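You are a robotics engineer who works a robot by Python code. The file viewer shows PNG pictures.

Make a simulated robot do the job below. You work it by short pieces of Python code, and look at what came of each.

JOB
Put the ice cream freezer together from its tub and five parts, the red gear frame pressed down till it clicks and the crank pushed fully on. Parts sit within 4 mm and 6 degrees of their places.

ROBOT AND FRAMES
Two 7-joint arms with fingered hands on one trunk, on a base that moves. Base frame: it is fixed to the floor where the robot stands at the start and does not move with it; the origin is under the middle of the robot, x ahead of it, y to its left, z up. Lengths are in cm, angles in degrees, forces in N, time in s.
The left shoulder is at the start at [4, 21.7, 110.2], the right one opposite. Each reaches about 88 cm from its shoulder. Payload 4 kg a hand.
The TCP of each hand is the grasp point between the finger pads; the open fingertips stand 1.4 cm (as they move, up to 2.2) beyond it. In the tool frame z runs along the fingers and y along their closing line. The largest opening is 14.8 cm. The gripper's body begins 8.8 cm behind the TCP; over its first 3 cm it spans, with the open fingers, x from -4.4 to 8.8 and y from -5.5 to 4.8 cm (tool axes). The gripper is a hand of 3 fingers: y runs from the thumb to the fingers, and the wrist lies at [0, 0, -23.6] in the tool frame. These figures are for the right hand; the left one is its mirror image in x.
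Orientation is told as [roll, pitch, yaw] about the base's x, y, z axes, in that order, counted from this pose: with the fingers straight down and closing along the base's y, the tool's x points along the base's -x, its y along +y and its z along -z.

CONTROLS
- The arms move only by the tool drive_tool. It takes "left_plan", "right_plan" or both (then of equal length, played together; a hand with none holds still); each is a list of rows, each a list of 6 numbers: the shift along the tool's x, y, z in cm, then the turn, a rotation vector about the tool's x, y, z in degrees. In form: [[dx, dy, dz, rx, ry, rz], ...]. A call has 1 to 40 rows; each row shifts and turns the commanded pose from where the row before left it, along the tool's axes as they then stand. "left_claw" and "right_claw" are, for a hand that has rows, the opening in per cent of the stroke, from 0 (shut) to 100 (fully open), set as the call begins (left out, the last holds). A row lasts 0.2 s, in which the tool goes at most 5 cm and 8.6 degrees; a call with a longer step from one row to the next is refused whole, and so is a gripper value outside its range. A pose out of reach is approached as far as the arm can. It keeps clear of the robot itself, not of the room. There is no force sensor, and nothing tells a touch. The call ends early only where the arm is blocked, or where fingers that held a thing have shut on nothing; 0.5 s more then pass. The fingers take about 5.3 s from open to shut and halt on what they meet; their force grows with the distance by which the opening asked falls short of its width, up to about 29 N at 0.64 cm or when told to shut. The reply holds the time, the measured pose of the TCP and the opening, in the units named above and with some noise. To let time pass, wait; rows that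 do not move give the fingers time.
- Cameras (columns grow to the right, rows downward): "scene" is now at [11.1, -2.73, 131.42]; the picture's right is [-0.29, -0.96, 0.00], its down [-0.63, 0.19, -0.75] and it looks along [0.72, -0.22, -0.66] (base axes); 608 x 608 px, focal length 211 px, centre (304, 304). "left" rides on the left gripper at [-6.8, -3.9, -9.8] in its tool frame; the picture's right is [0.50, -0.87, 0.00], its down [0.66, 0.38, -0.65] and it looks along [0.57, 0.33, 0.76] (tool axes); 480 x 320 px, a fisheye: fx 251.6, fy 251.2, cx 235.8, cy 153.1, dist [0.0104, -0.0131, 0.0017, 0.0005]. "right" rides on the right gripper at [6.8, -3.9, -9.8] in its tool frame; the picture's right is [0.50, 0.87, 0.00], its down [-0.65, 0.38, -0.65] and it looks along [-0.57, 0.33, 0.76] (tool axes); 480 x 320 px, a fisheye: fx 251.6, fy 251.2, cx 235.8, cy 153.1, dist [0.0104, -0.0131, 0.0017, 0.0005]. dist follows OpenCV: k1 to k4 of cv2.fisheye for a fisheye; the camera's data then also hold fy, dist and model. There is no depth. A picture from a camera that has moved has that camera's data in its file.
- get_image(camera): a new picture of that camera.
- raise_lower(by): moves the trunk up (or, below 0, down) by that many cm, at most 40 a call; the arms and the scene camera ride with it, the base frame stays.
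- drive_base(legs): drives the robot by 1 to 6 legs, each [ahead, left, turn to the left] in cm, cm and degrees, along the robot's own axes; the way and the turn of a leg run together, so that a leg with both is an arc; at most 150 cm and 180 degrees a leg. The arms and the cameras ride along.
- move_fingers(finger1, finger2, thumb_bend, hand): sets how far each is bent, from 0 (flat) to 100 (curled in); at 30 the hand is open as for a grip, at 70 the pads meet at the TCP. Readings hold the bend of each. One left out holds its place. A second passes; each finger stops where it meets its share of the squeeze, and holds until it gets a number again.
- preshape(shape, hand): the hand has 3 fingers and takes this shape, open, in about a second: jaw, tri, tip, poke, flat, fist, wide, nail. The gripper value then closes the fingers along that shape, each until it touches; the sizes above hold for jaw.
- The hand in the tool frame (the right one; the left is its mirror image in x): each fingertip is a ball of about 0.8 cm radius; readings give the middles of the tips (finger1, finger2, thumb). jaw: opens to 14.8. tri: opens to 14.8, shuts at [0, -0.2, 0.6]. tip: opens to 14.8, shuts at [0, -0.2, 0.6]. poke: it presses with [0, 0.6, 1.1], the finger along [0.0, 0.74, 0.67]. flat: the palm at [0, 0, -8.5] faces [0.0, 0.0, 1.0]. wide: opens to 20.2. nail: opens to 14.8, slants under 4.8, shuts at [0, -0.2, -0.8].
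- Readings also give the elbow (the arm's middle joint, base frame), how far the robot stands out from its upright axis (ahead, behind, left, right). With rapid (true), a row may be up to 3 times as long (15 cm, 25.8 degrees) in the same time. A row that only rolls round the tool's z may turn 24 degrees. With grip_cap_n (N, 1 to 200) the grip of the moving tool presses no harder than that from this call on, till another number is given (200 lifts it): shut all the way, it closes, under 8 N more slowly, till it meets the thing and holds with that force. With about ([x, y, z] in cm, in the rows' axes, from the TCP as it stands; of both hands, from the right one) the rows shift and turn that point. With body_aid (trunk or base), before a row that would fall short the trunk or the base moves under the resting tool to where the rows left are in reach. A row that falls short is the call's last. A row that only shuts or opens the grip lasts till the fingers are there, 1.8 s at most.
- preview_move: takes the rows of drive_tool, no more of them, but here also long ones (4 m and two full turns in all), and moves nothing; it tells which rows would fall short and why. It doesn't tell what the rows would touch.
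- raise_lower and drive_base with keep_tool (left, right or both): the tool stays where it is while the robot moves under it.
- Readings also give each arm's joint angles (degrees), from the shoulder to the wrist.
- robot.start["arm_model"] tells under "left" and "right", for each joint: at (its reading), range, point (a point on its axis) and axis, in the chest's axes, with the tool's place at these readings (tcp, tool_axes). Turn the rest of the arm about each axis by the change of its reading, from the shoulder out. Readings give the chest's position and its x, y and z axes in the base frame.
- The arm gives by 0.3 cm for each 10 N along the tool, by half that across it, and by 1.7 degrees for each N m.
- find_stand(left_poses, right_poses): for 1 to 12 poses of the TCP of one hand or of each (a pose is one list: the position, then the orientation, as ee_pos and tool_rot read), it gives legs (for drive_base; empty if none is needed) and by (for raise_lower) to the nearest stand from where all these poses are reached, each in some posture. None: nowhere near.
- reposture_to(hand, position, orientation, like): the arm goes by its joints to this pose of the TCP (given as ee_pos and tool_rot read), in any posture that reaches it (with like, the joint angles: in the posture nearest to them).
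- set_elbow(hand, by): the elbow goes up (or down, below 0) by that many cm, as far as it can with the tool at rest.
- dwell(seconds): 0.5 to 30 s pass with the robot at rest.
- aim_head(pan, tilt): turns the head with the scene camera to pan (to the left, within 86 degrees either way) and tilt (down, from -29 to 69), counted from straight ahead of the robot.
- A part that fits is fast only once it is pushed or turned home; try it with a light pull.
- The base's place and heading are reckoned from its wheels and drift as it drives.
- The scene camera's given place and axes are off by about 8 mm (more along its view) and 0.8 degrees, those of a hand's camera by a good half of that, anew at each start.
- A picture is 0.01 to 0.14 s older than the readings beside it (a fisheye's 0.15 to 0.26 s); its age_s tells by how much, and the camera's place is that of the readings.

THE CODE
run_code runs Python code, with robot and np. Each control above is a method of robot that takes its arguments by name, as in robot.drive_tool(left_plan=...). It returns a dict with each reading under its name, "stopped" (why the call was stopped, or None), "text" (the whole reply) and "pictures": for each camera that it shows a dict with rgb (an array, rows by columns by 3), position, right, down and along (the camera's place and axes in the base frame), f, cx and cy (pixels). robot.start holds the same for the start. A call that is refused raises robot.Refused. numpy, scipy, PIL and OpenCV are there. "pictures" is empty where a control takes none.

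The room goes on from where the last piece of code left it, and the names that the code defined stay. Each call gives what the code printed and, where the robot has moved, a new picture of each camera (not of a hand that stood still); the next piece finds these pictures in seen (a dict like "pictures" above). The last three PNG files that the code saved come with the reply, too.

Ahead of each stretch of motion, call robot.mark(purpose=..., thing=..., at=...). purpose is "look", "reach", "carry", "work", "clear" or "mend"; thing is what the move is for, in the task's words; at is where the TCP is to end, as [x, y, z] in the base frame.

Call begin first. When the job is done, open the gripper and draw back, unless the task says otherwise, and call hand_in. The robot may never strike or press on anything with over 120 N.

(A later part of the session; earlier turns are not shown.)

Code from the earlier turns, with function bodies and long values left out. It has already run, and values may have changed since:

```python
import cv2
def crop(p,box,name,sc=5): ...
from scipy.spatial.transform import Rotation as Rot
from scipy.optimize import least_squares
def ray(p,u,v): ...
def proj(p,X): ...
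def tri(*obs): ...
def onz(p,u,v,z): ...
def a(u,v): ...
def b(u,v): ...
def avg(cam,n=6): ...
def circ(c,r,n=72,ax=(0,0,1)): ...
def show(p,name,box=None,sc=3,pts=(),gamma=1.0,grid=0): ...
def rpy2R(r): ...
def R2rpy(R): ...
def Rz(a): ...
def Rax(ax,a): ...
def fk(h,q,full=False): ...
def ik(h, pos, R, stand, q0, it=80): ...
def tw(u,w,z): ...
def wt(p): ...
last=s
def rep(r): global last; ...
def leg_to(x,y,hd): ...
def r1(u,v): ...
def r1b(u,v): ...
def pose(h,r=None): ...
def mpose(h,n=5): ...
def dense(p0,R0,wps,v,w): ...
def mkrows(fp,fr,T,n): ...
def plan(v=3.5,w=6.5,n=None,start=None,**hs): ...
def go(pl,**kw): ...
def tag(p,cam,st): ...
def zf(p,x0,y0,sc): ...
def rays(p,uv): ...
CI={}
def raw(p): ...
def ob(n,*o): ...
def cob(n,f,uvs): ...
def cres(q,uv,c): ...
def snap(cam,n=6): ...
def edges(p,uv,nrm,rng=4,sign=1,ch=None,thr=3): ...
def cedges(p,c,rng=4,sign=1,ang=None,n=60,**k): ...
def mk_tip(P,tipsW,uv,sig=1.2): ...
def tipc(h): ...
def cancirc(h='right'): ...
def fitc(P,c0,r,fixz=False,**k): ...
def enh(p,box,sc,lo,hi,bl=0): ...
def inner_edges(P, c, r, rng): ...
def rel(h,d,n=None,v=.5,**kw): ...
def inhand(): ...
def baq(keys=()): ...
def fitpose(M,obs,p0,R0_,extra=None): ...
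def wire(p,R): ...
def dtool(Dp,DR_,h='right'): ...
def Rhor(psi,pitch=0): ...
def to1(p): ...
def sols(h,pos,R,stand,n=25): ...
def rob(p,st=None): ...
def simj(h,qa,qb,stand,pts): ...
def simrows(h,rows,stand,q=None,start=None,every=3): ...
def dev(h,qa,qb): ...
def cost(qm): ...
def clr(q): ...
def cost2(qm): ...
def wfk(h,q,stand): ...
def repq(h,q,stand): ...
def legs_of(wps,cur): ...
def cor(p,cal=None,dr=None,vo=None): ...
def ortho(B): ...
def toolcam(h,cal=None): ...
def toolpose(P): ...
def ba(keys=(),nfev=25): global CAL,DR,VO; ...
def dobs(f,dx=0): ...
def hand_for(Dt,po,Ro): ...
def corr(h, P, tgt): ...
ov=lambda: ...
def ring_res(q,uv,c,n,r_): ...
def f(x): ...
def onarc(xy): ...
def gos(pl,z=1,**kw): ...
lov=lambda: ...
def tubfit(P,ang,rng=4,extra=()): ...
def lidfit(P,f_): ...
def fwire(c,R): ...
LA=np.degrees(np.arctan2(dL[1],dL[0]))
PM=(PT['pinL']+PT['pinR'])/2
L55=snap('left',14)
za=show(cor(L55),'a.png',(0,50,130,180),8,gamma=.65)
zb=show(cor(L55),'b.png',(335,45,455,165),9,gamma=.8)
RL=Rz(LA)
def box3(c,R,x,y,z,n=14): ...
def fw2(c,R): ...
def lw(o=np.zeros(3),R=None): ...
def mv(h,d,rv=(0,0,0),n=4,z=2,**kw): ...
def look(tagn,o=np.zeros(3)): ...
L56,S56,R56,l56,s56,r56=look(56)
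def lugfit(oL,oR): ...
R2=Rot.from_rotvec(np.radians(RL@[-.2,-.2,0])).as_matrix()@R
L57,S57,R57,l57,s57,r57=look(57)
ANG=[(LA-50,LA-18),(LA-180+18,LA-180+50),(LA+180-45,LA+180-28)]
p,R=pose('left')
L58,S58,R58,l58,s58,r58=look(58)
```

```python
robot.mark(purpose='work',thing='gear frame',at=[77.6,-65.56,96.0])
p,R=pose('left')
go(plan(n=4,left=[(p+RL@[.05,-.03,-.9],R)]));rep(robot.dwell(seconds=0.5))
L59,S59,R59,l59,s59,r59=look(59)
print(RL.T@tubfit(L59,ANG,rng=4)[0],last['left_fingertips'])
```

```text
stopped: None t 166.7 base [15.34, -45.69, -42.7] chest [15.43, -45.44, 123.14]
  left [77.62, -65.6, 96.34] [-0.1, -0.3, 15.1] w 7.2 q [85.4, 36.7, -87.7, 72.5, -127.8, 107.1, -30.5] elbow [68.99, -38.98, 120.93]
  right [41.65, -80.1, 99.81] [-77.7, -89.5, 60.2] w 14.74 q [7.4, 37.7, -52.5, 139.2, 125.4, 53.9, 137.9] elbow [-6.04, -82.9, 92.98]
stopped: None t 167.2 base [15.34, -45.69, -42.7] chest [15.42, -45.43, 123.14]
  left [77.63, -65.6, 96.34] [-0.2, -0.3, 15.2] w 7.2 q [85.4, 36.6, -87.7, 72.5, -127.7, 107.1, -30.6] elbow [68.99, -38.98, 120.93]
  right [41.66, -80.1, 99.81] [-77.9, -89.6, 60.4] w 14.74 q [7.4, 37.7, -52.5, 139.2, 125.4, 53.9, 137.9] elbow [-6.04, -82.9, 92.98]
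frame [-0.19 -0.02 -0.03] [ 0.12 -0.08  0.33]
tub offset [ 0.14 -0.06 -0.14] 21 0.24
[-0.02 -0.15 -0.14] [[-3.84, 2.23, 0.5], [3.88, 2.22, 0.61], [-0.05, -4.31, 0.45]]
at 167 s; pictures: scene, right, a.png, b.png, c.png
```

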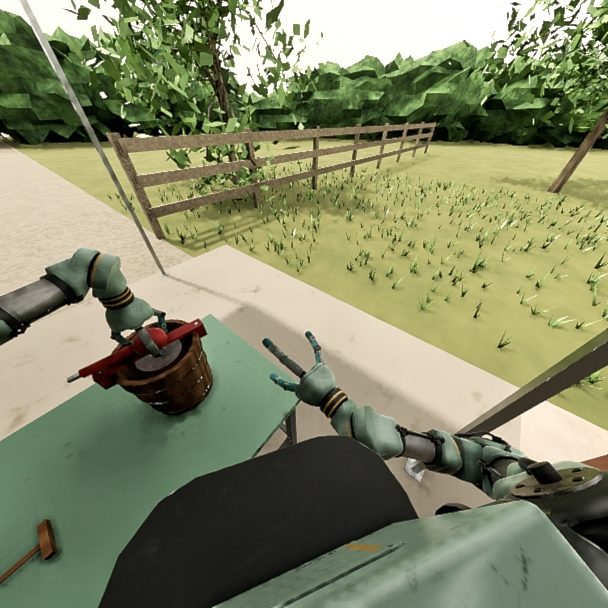

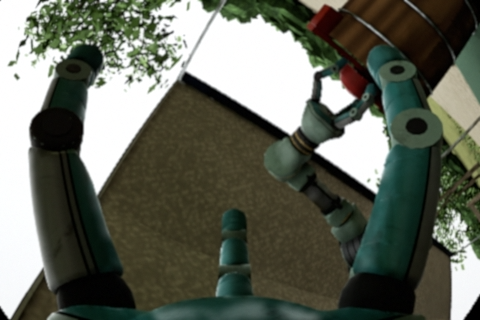

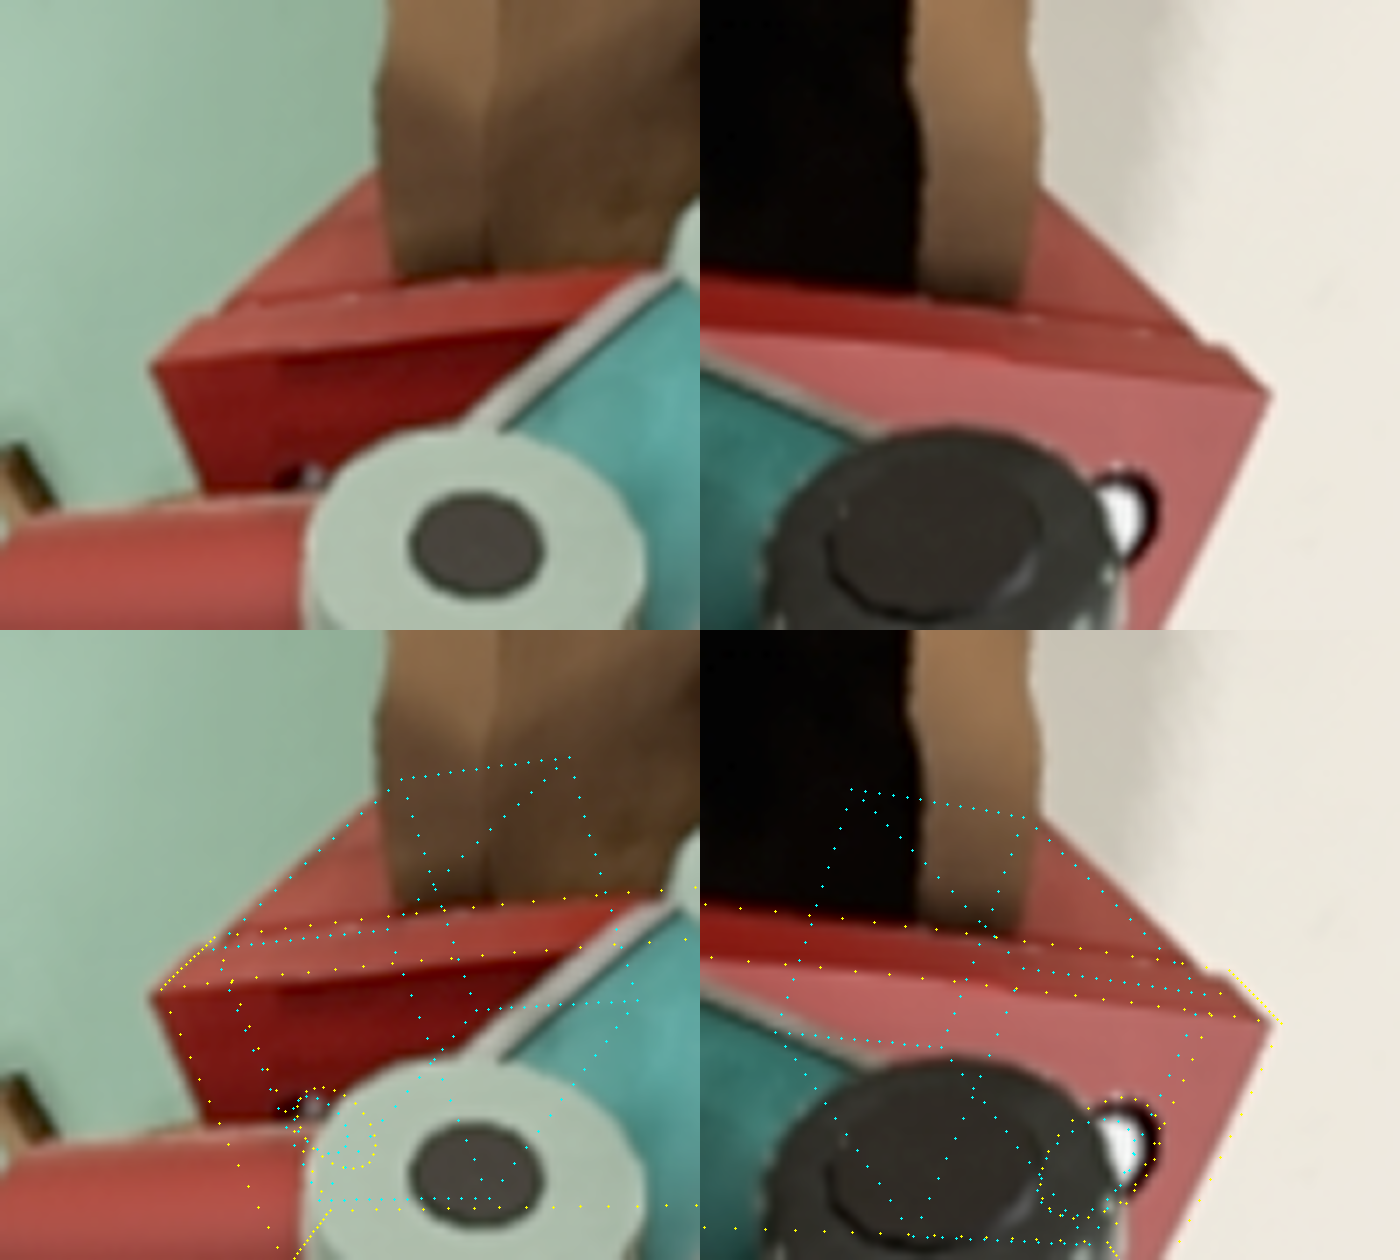

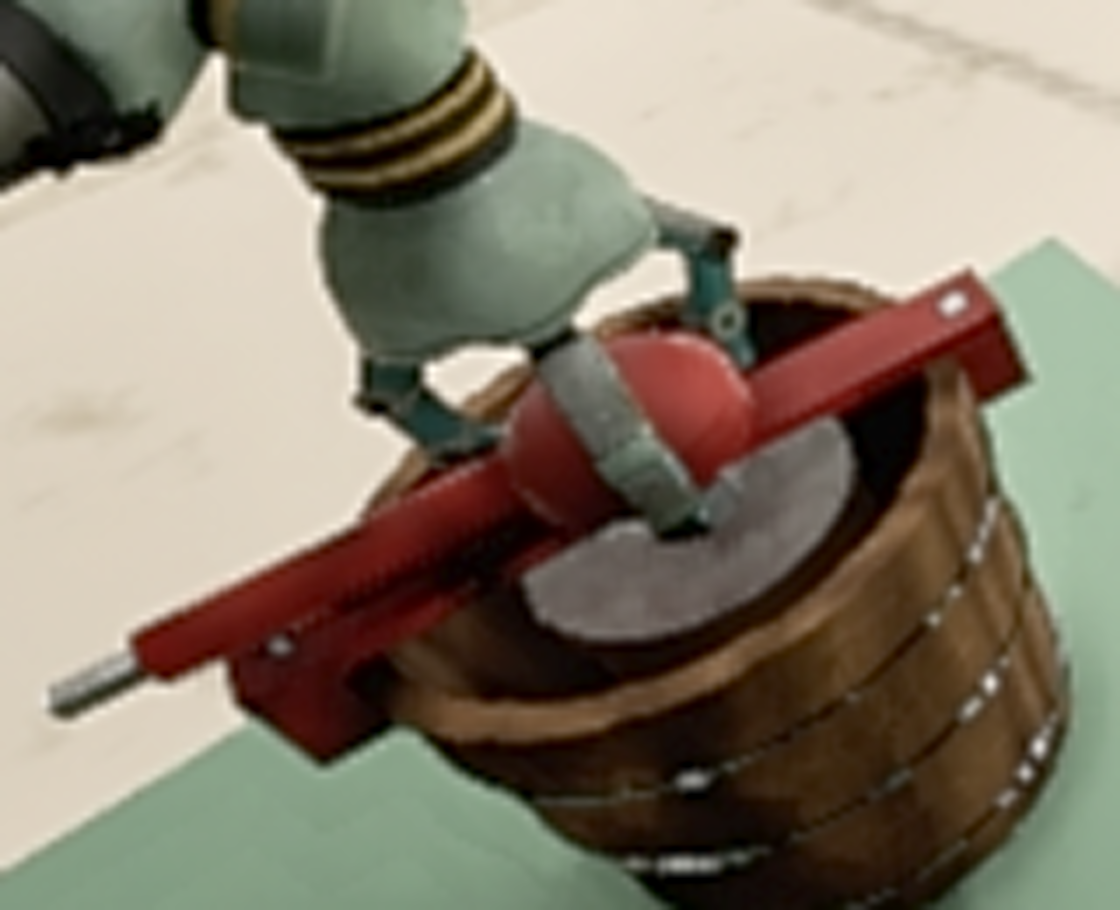

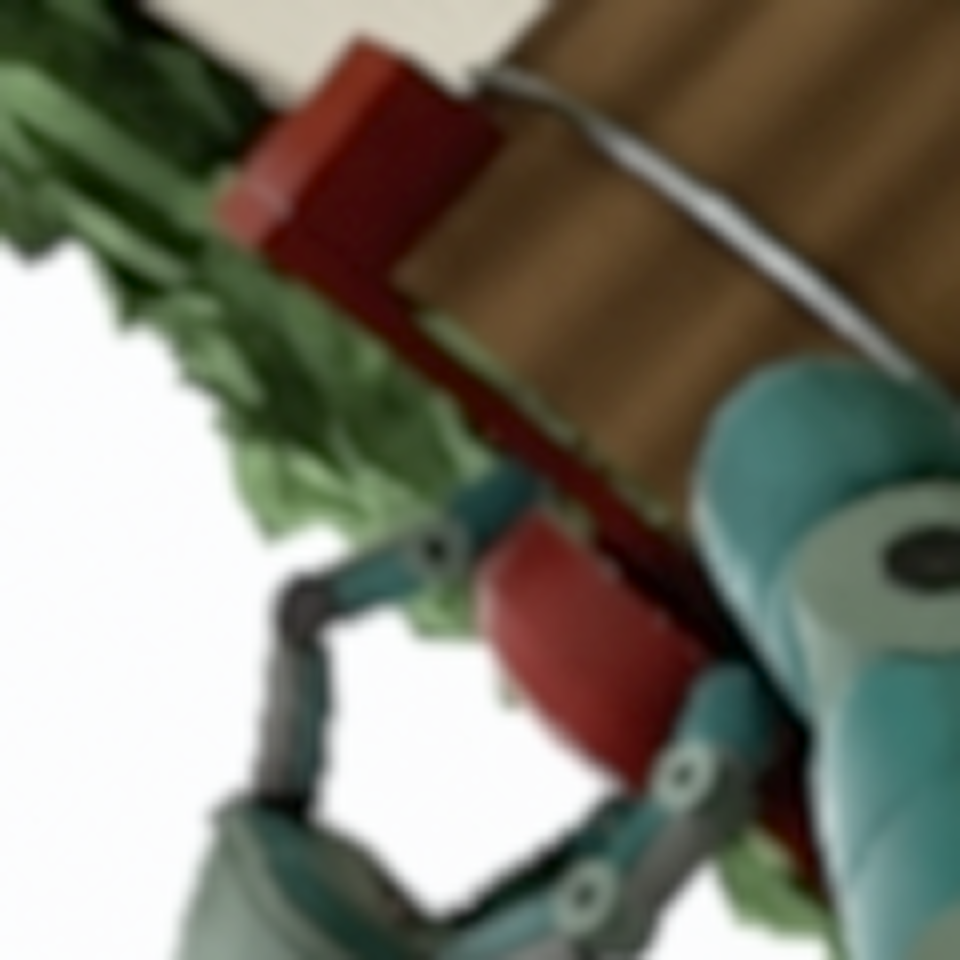

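```python
p,R=pose('left')
go(plan(n=3,left=[(p+[0,0,-.65],R)]));rep(robot.dwell(seconds=0.5))
L60,S60,R60,l60,s60,r60=look(60)
print(RL.T@tubfit(L60,ANG,rng=4)[0],last['left_fingertips'])
```

```text
stopped: None t 168.0 base [15.34, -45.69, -42.7] chest [15.21, -45.53, 123.15]
  left [77.64, -65.6, 96.29] [-0.3, -0.3, 15.1] w 7.2 q [85.3, 36.5, -87.6, 72.1, -127.7, 106.9, -30.7] elbow [68.99, -38.98, 120.93]
  right [41.6, -80.08, 99.83] [-82.9, -89.6, 65.1] w 14.74 q [7.4, 37.7, -52.5, 139.1, 125.5, 53.9, 137.9] elbow [-6.04, -82.9, 92.98]
stopped: None t 168.5 base [15.34, -45.68, -42.7] chest [15.21, -45.52, 123.14]
  left [77.57, -65.66, 96.3] [-0.3, -0.3, 15.0] w 7.2 q [85.3, 36.6, -87.6, 72.1, -127.7, 106.8, -30.9] elbow [68.76, -38.76, 120.9]
  right [41.61, -80.07, 99.84] [-84.0, -89.6, 66.4] w 14.74 q [7.4, 37.7, -52.5, 139.2, 125.5, 53.9, 137.9] elbow [-6.04, -82.9, 92.98]
frame [-0.18 -0.04 -0.1 ] [0.02 0.06 0.16]
tub offset [ 0.13 -0.07 -0.14] 21 0.2
[-0.03 -0.15 -0.14] [[-3.78, 2.21, 0.48], [3.94, 2.21, 0.45], [-0.05, -4.31, 0.45]]
at 169 s; pictures: scene, right, a.png, b.png, c.png
```

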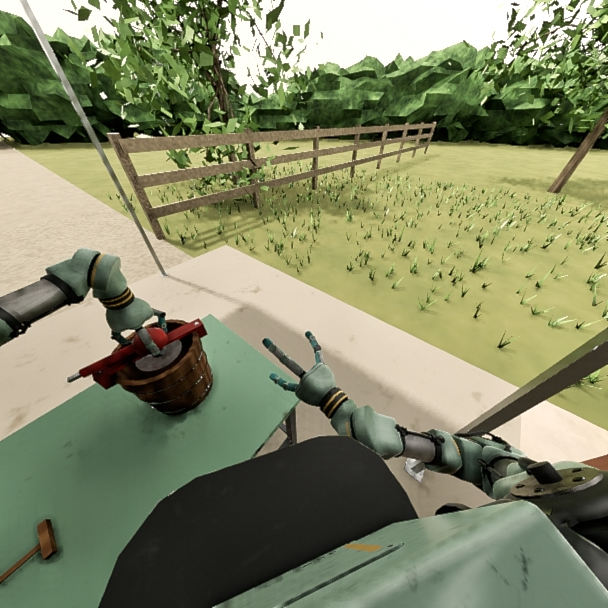

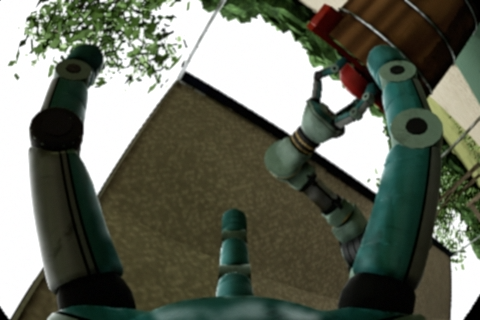

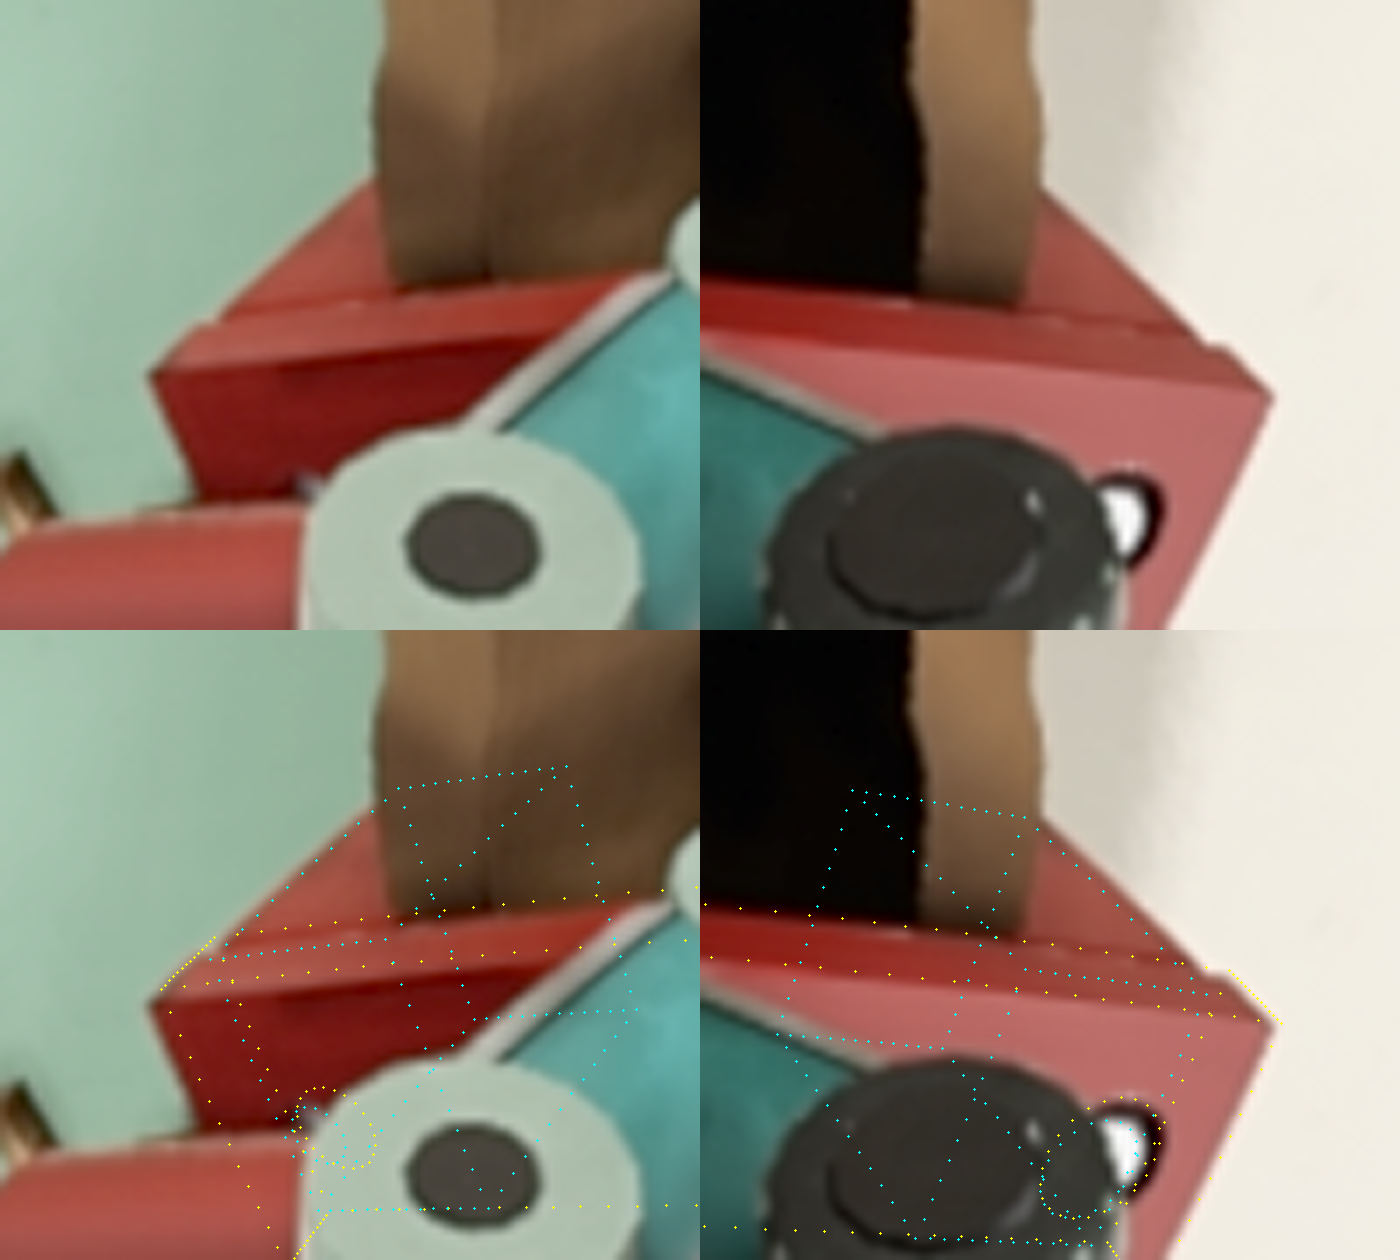

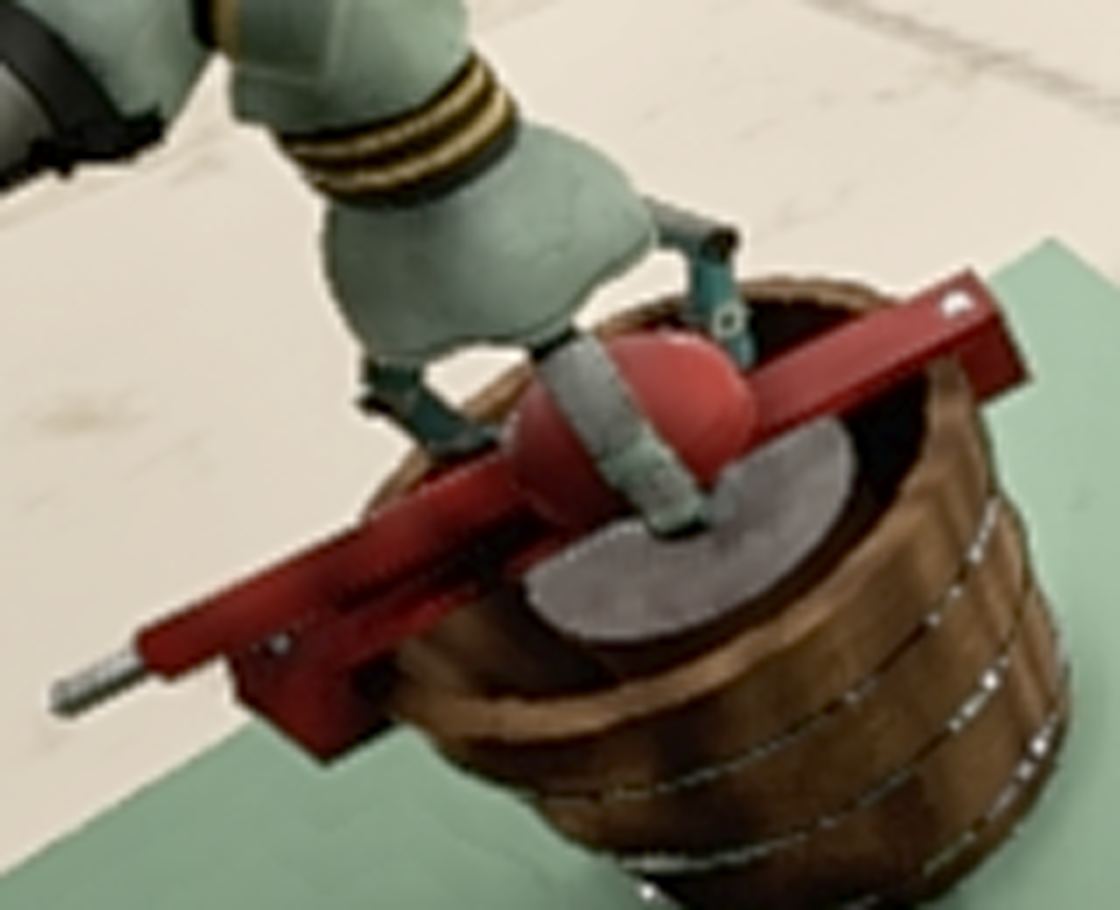

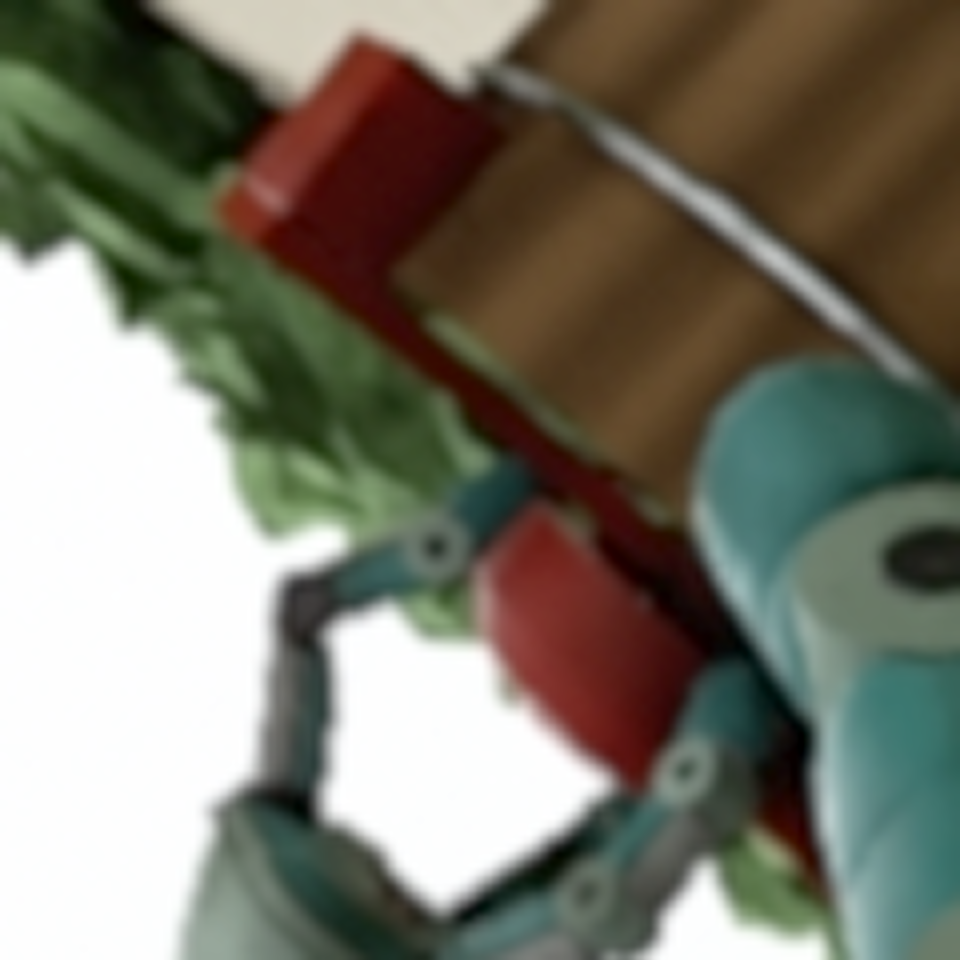

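```python
p,R=pose('left')
go(plan(n=3,left=[(p+[0,0,1.35],R)]));rep(robot.dwell(seconds=0.5))
L61=snap('left',12);R61=snap('right');print(RL.T@tubfit(L61,ANG,rng=4)[0],toolpose(L61)[0],last['left_fingertips'])
if last['left_ee_pos'][2]<96.65:
    p,R=pose('left')
    go(plan(n=2,left=[(p+[0,0,.55],R)]));rep(robot.dwell(seconds=0.5))
L62,S62,R62,l62,s62,r62=look(62)
print(RL.T@tubfit(L62,ANG,rng=4)[0],toolpose(L62)[0],last['left_fingertips'])
```

```text
stopped: None t 169.5 base [15.34, -45.69, -42.7] chest [15.43, -45.66, 123.13]
  left [77.61, -65.53, 96.39] [0.0, -0.1, 14.9] w 7.2 q [85.7, 36.7, -87.9, 72.7, -127.5, 107.2, -30.8] elbow [68.76, -38.71, 120.89]
  right [41.72, -80.0, 99.97] [-71.3, -89.6, 53.6] w 14.74 q [7.4, 37.7, -52.5, 139.3, 125.5, 54.0, 137.8] elbow [-6.04, -82.9, 92.98]
stopped: None t 170.0 base [15.34, -45.69, -42.7] chest [15.44, -45.68, 123.14]
  left [77.6, -65.52, 96.39] [0.0, -0.1, 14.9] w 7.2 q [85.7, 36.8, -87.9, 72.8, -127.5, 107.2, -30.6] elbow [68.76, -38.71, 120.89]
  right [41.7, -79.98, 99.99] [-72.8, -89.7, 55.1] w 14.74 q [7.4, 37.7, -52.5, 139.4, 125.4, 54.0, 137.8] elbow [-6.04, -82.9, 92.98]
tub offset [ 0.09 -0.09 -0.02] 21 0.26
[-0.06 -0.11 -0.02] [ 77.76 -65.66  96.34] [[-3.78, 2.21, 0.48], [4.0, 2.15, 0.68], [-0.05, -4.31, 0.45]]
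stopped: None t 170.6 base [15.34, -45.69, -42.7] chest [15.52, -45.58, 123.17]
  left [77.6, -65.52, 96.43] [0.1, -0.1, 15.0] w 7.2 q [85.8, 36.7, -88.0, 72.8, -127.5, 107.4, -30.6] elbow [68.88, -38.79, 121.03]
  right [41.76, -79.99, 99.94] [-66.8, -89.5, 49.2] w 14.74 q [7.3, 37.7, -52.5, 139.4, 125.4, 54.0, 137.8] elbow [-6.04, -82.9, 92.98]
stopped: None t 171.1 base [15.34, -45.69, -42.7] chest [15.54, -45.58, 123.18]
  left [77.6, -65.52, 96.44] [0.1, -0.1, 15.0] w 7.2 q [85.8, 36.8, -88.0, 72.9, -127.5, 107.4, -30.6] elbow [68.88, -38.79, 121.03]
  right [41.76, -79.97, 99.97] [-69.1, -89.5, 51.4] w 14.74 q [7.3, 37.7, -52.5, 139.4, 125.4, 54.0, 137.8] elbow [-6.04, -82.9, 92.98]
frame [-0.18  0.03  0.17] [ 0.26 -0.19  0.12]
tub offset [ 0.1  -0.1  -0.02] 21 0.25
[-0.07 -0.12 -0.02] [ 77.75 -65.66  96.38] [[-3.78, 2.21, 0.48], [4.0, 2.15, 0.68], [-0.05, -4.31, 0.45]]
at 171 s; pictures: scene, right, a.png, b.png, c.png
```

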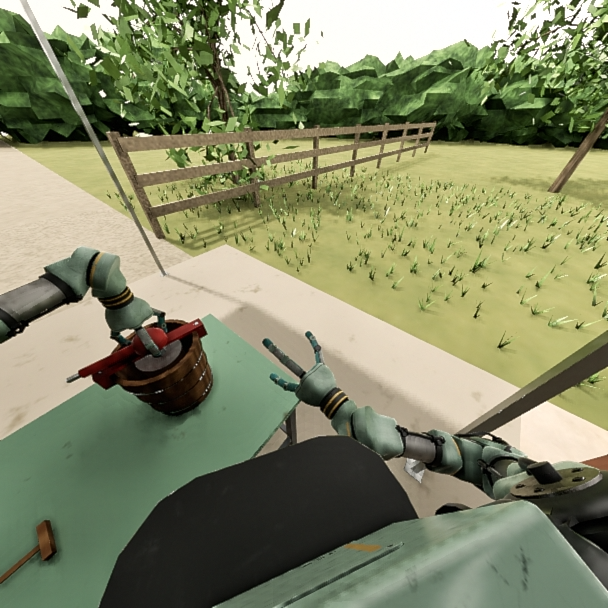

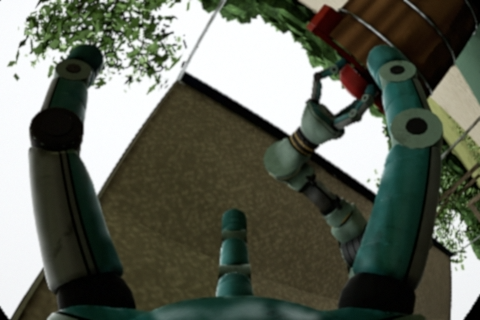

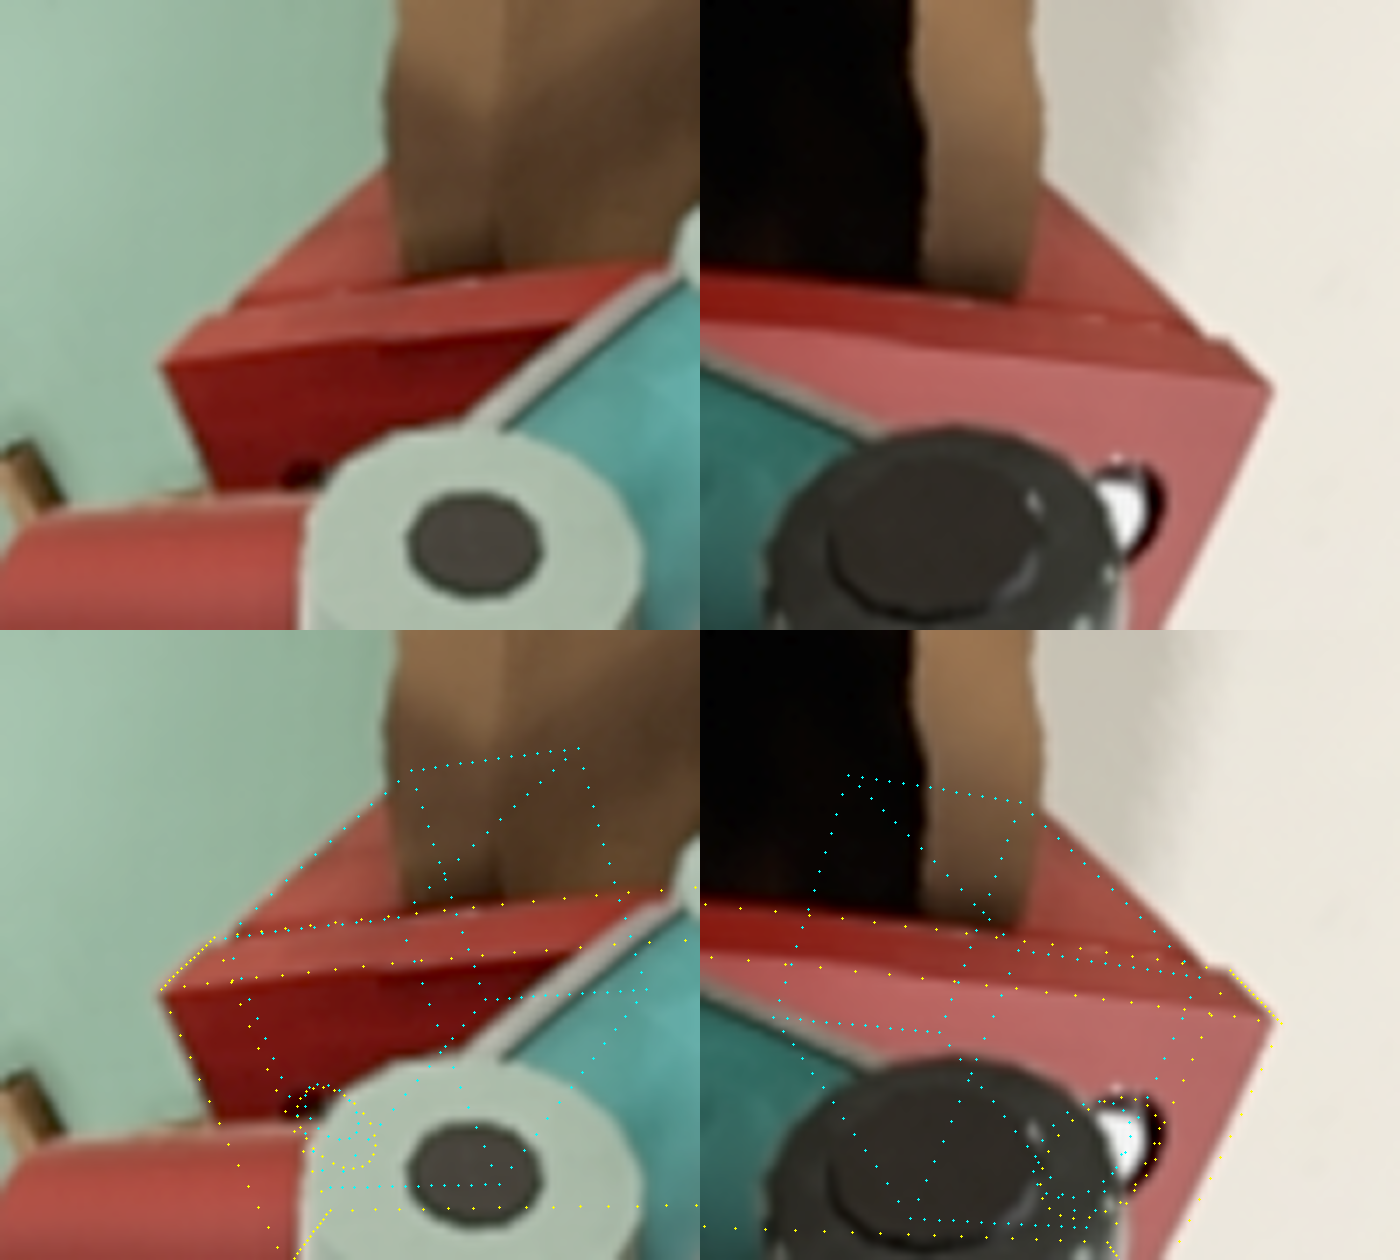

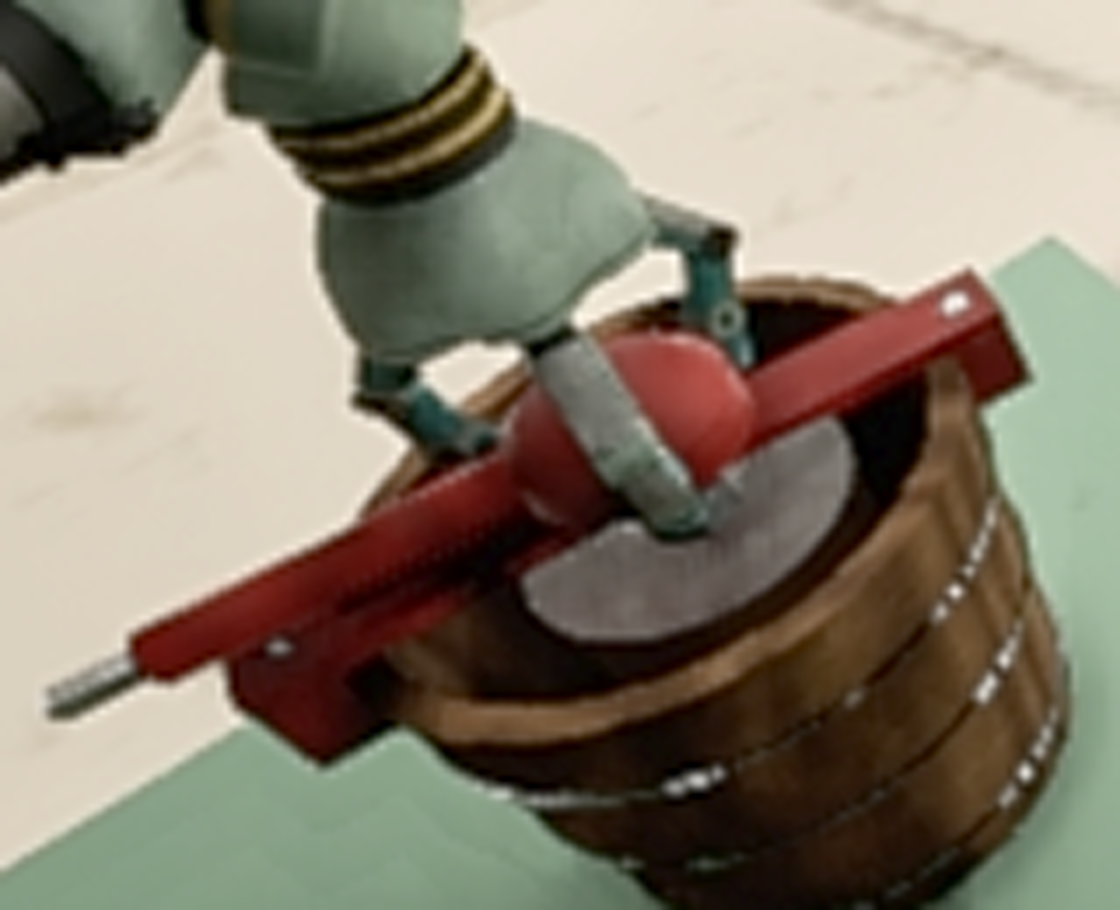

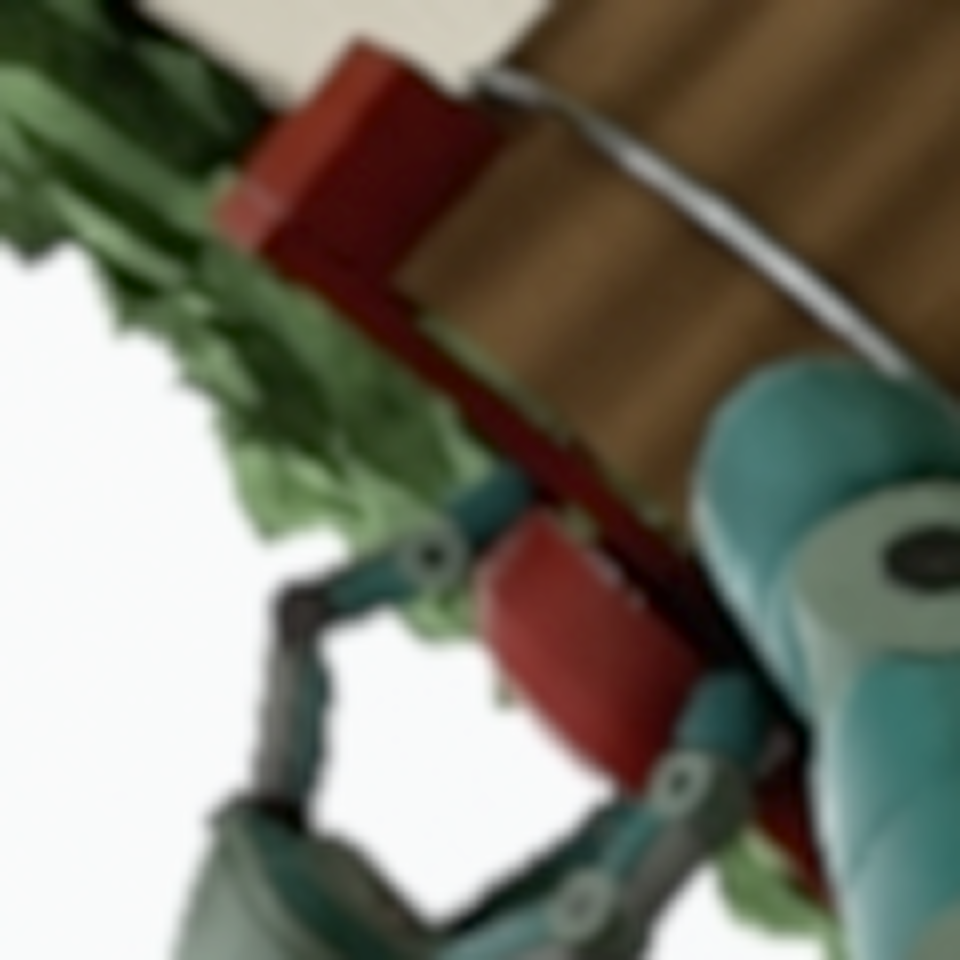

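```python
def ishift(A,B,box):
    a=cv2.cvtColor(np.asarray(raw(A)['rgb']).astype(np.uint8),cv2.COLOR_RGB2GRAY).astype(np.float32);b=cv2.cvtColor(np.asarray(raw(B)['rgb']).astype(np.uint8),cv2.COLOR_RGB2GRAY).astype(np.float32)
    a=a[box[1]:box[3],box[0]:box[2]];b=b[box[1]:box[3],box[0]:box[2]]
    W=np.eye(2,3,dtype=np.float32);cc,W=cv2.findTransformECC(a,b,W,cv2.MOTION_TRANSLATION,(3,200,1e-7),None,3);return W[:,2]
for n,P,cmd in (('56',R56,2.15),('57',R57,1.15),('58',R58,0),('59',R59,-.9),('60',R60,-1.55),('61',R61,-.2),('62',R62,.35)):
    print(n,cmd,np.round(ishift(R57,P,(110,0,290,110))*10,2),np.round(ishift(R57,P,(345,0,470,40))*10,2))
for n,P in (('56',S56),('58',S58),('59',S59),('60',S60),('62',S62)):
    print(n,np.round(ishift(S57,P,(100,110,440,270))*10,2),np.round(ishift(S57,P,(140,390,215,420))*10,2),'shaft',np.round(ishift(S59,P,(62,368,100,390))*10,2) if n!='56' else '')
```

```text
56 2.15 [-0.06 -0.11] [-0.14 -0.04]
57 1.15 [-0.  0.] [0. 0.]
58 0 [ 1.52 -0.55] [1.59 1.37]
59 -0.9 [ 2.7  -2.94] [ 2.2  -1.66]
60 -1.55 [ 2.85 -4.88] [ 1.88 -4.45]
61 -0.2 [ 1.84 -0.88] [ 3.6  -0.05]
62 0.35 [0.3  0.09] [2.25 0.87]
56 [-0.11 -0.03] [-0.02 -0.16] shaft 
58 [-0.39  0.83] [0.33 0.04] shaft [-8.15 -0.71]
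59 [0.12 4.49] [-0.9  -1.43] shaft [-0.  0.]
60 [1.2  7.66] [ 2.76 -6.2 ] shaft [ 3.73 -2.85]
62 [-0.13 -0.87] [-0.26  0.65] shaft [-2.83  1.47]
at 171 s; pictures: none, as the robot has not moved
```

```python
p,R=pose('left')
go(plan(n=1,left=[(p+[0,0,.27],R)]));rep(robot.dwell(seconds=0.6))
L63,S63,R63,l63,s63,r63=look(63)
print(RL.T@tubfit(L63,ANG,rng=4)[0],toolpose(L63)[0],last['left_fingertips'])
print(np.round(ishift(R57,R63,(110,0,290,110))*10,2),np.round(ishift(S57,S63,(100,110,440,270))*10,2),'tub',np.round(ishift(S57,S63,(140,390,215,420))*10,2),'shaft',np.round(ishift(S59,S63,(62,368,100,390))*10,2))
```

```text
stopped: None t 171.6 base [15.34, -45.69, -42.7] chest [15.68, -45.53, 123.13]
  left [77.56, -65.72, 96.39] [0.1, -0.1, 14.9] w 7.2 q [85.9, 37.0, -88.0, 73.3, -127.5, 107.5, -30.4] elbow [68.84, -38.77, 120.8]
  right [41.83, -80.17, 99.91] [-63.5, -89.5, 45.9] w 14.74 q [7.3, 37.7, -52.5, 139.4, 125.3, 54.0, 137.8] elbow [-6.04, -82.9, 92.98]
stopped: None t 172.2 base [15.34, -45.69, -42.7] chest [15.69, -45.54, 123.14]
  left [77.56, -65.71, 96.4] [0.1, -0.1, 14.9] w 7.2 q [85.9, 37.0, -88.0, 73.4, -127.5, 107.4, -30.3] elbow [68.9, -38.64, 121.08]
  right [41.83, -80.16, 99.92] [-65.2, -89.5, 47.4] w 14.74 q [7.3, 37.7, -52.5, 139.5, 125.3, 54.0, 137.8] elbow [-6.04, -82.9, 92.98]
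frame [-0.1  -0.07  0.22] [ 0.27 -0.1   0.14]
tub offset [ 0.22 -0.1  -0.  ] 21 0.22
[-0.03 -0.24 -0.  ] [ 77.88 -65.61  96.44] [[-3.82, 2.06, 0.53], [3.93, 2.03, 0.61], [-0.05, -4.42, 0.59]]
[-0.12  1.76] [-0.76 -3.04] tub [-1.18  1.47] shaft [-6.7   3.13]
at 172 s; pictures: scene, right, a.png, b.png, c.png
```

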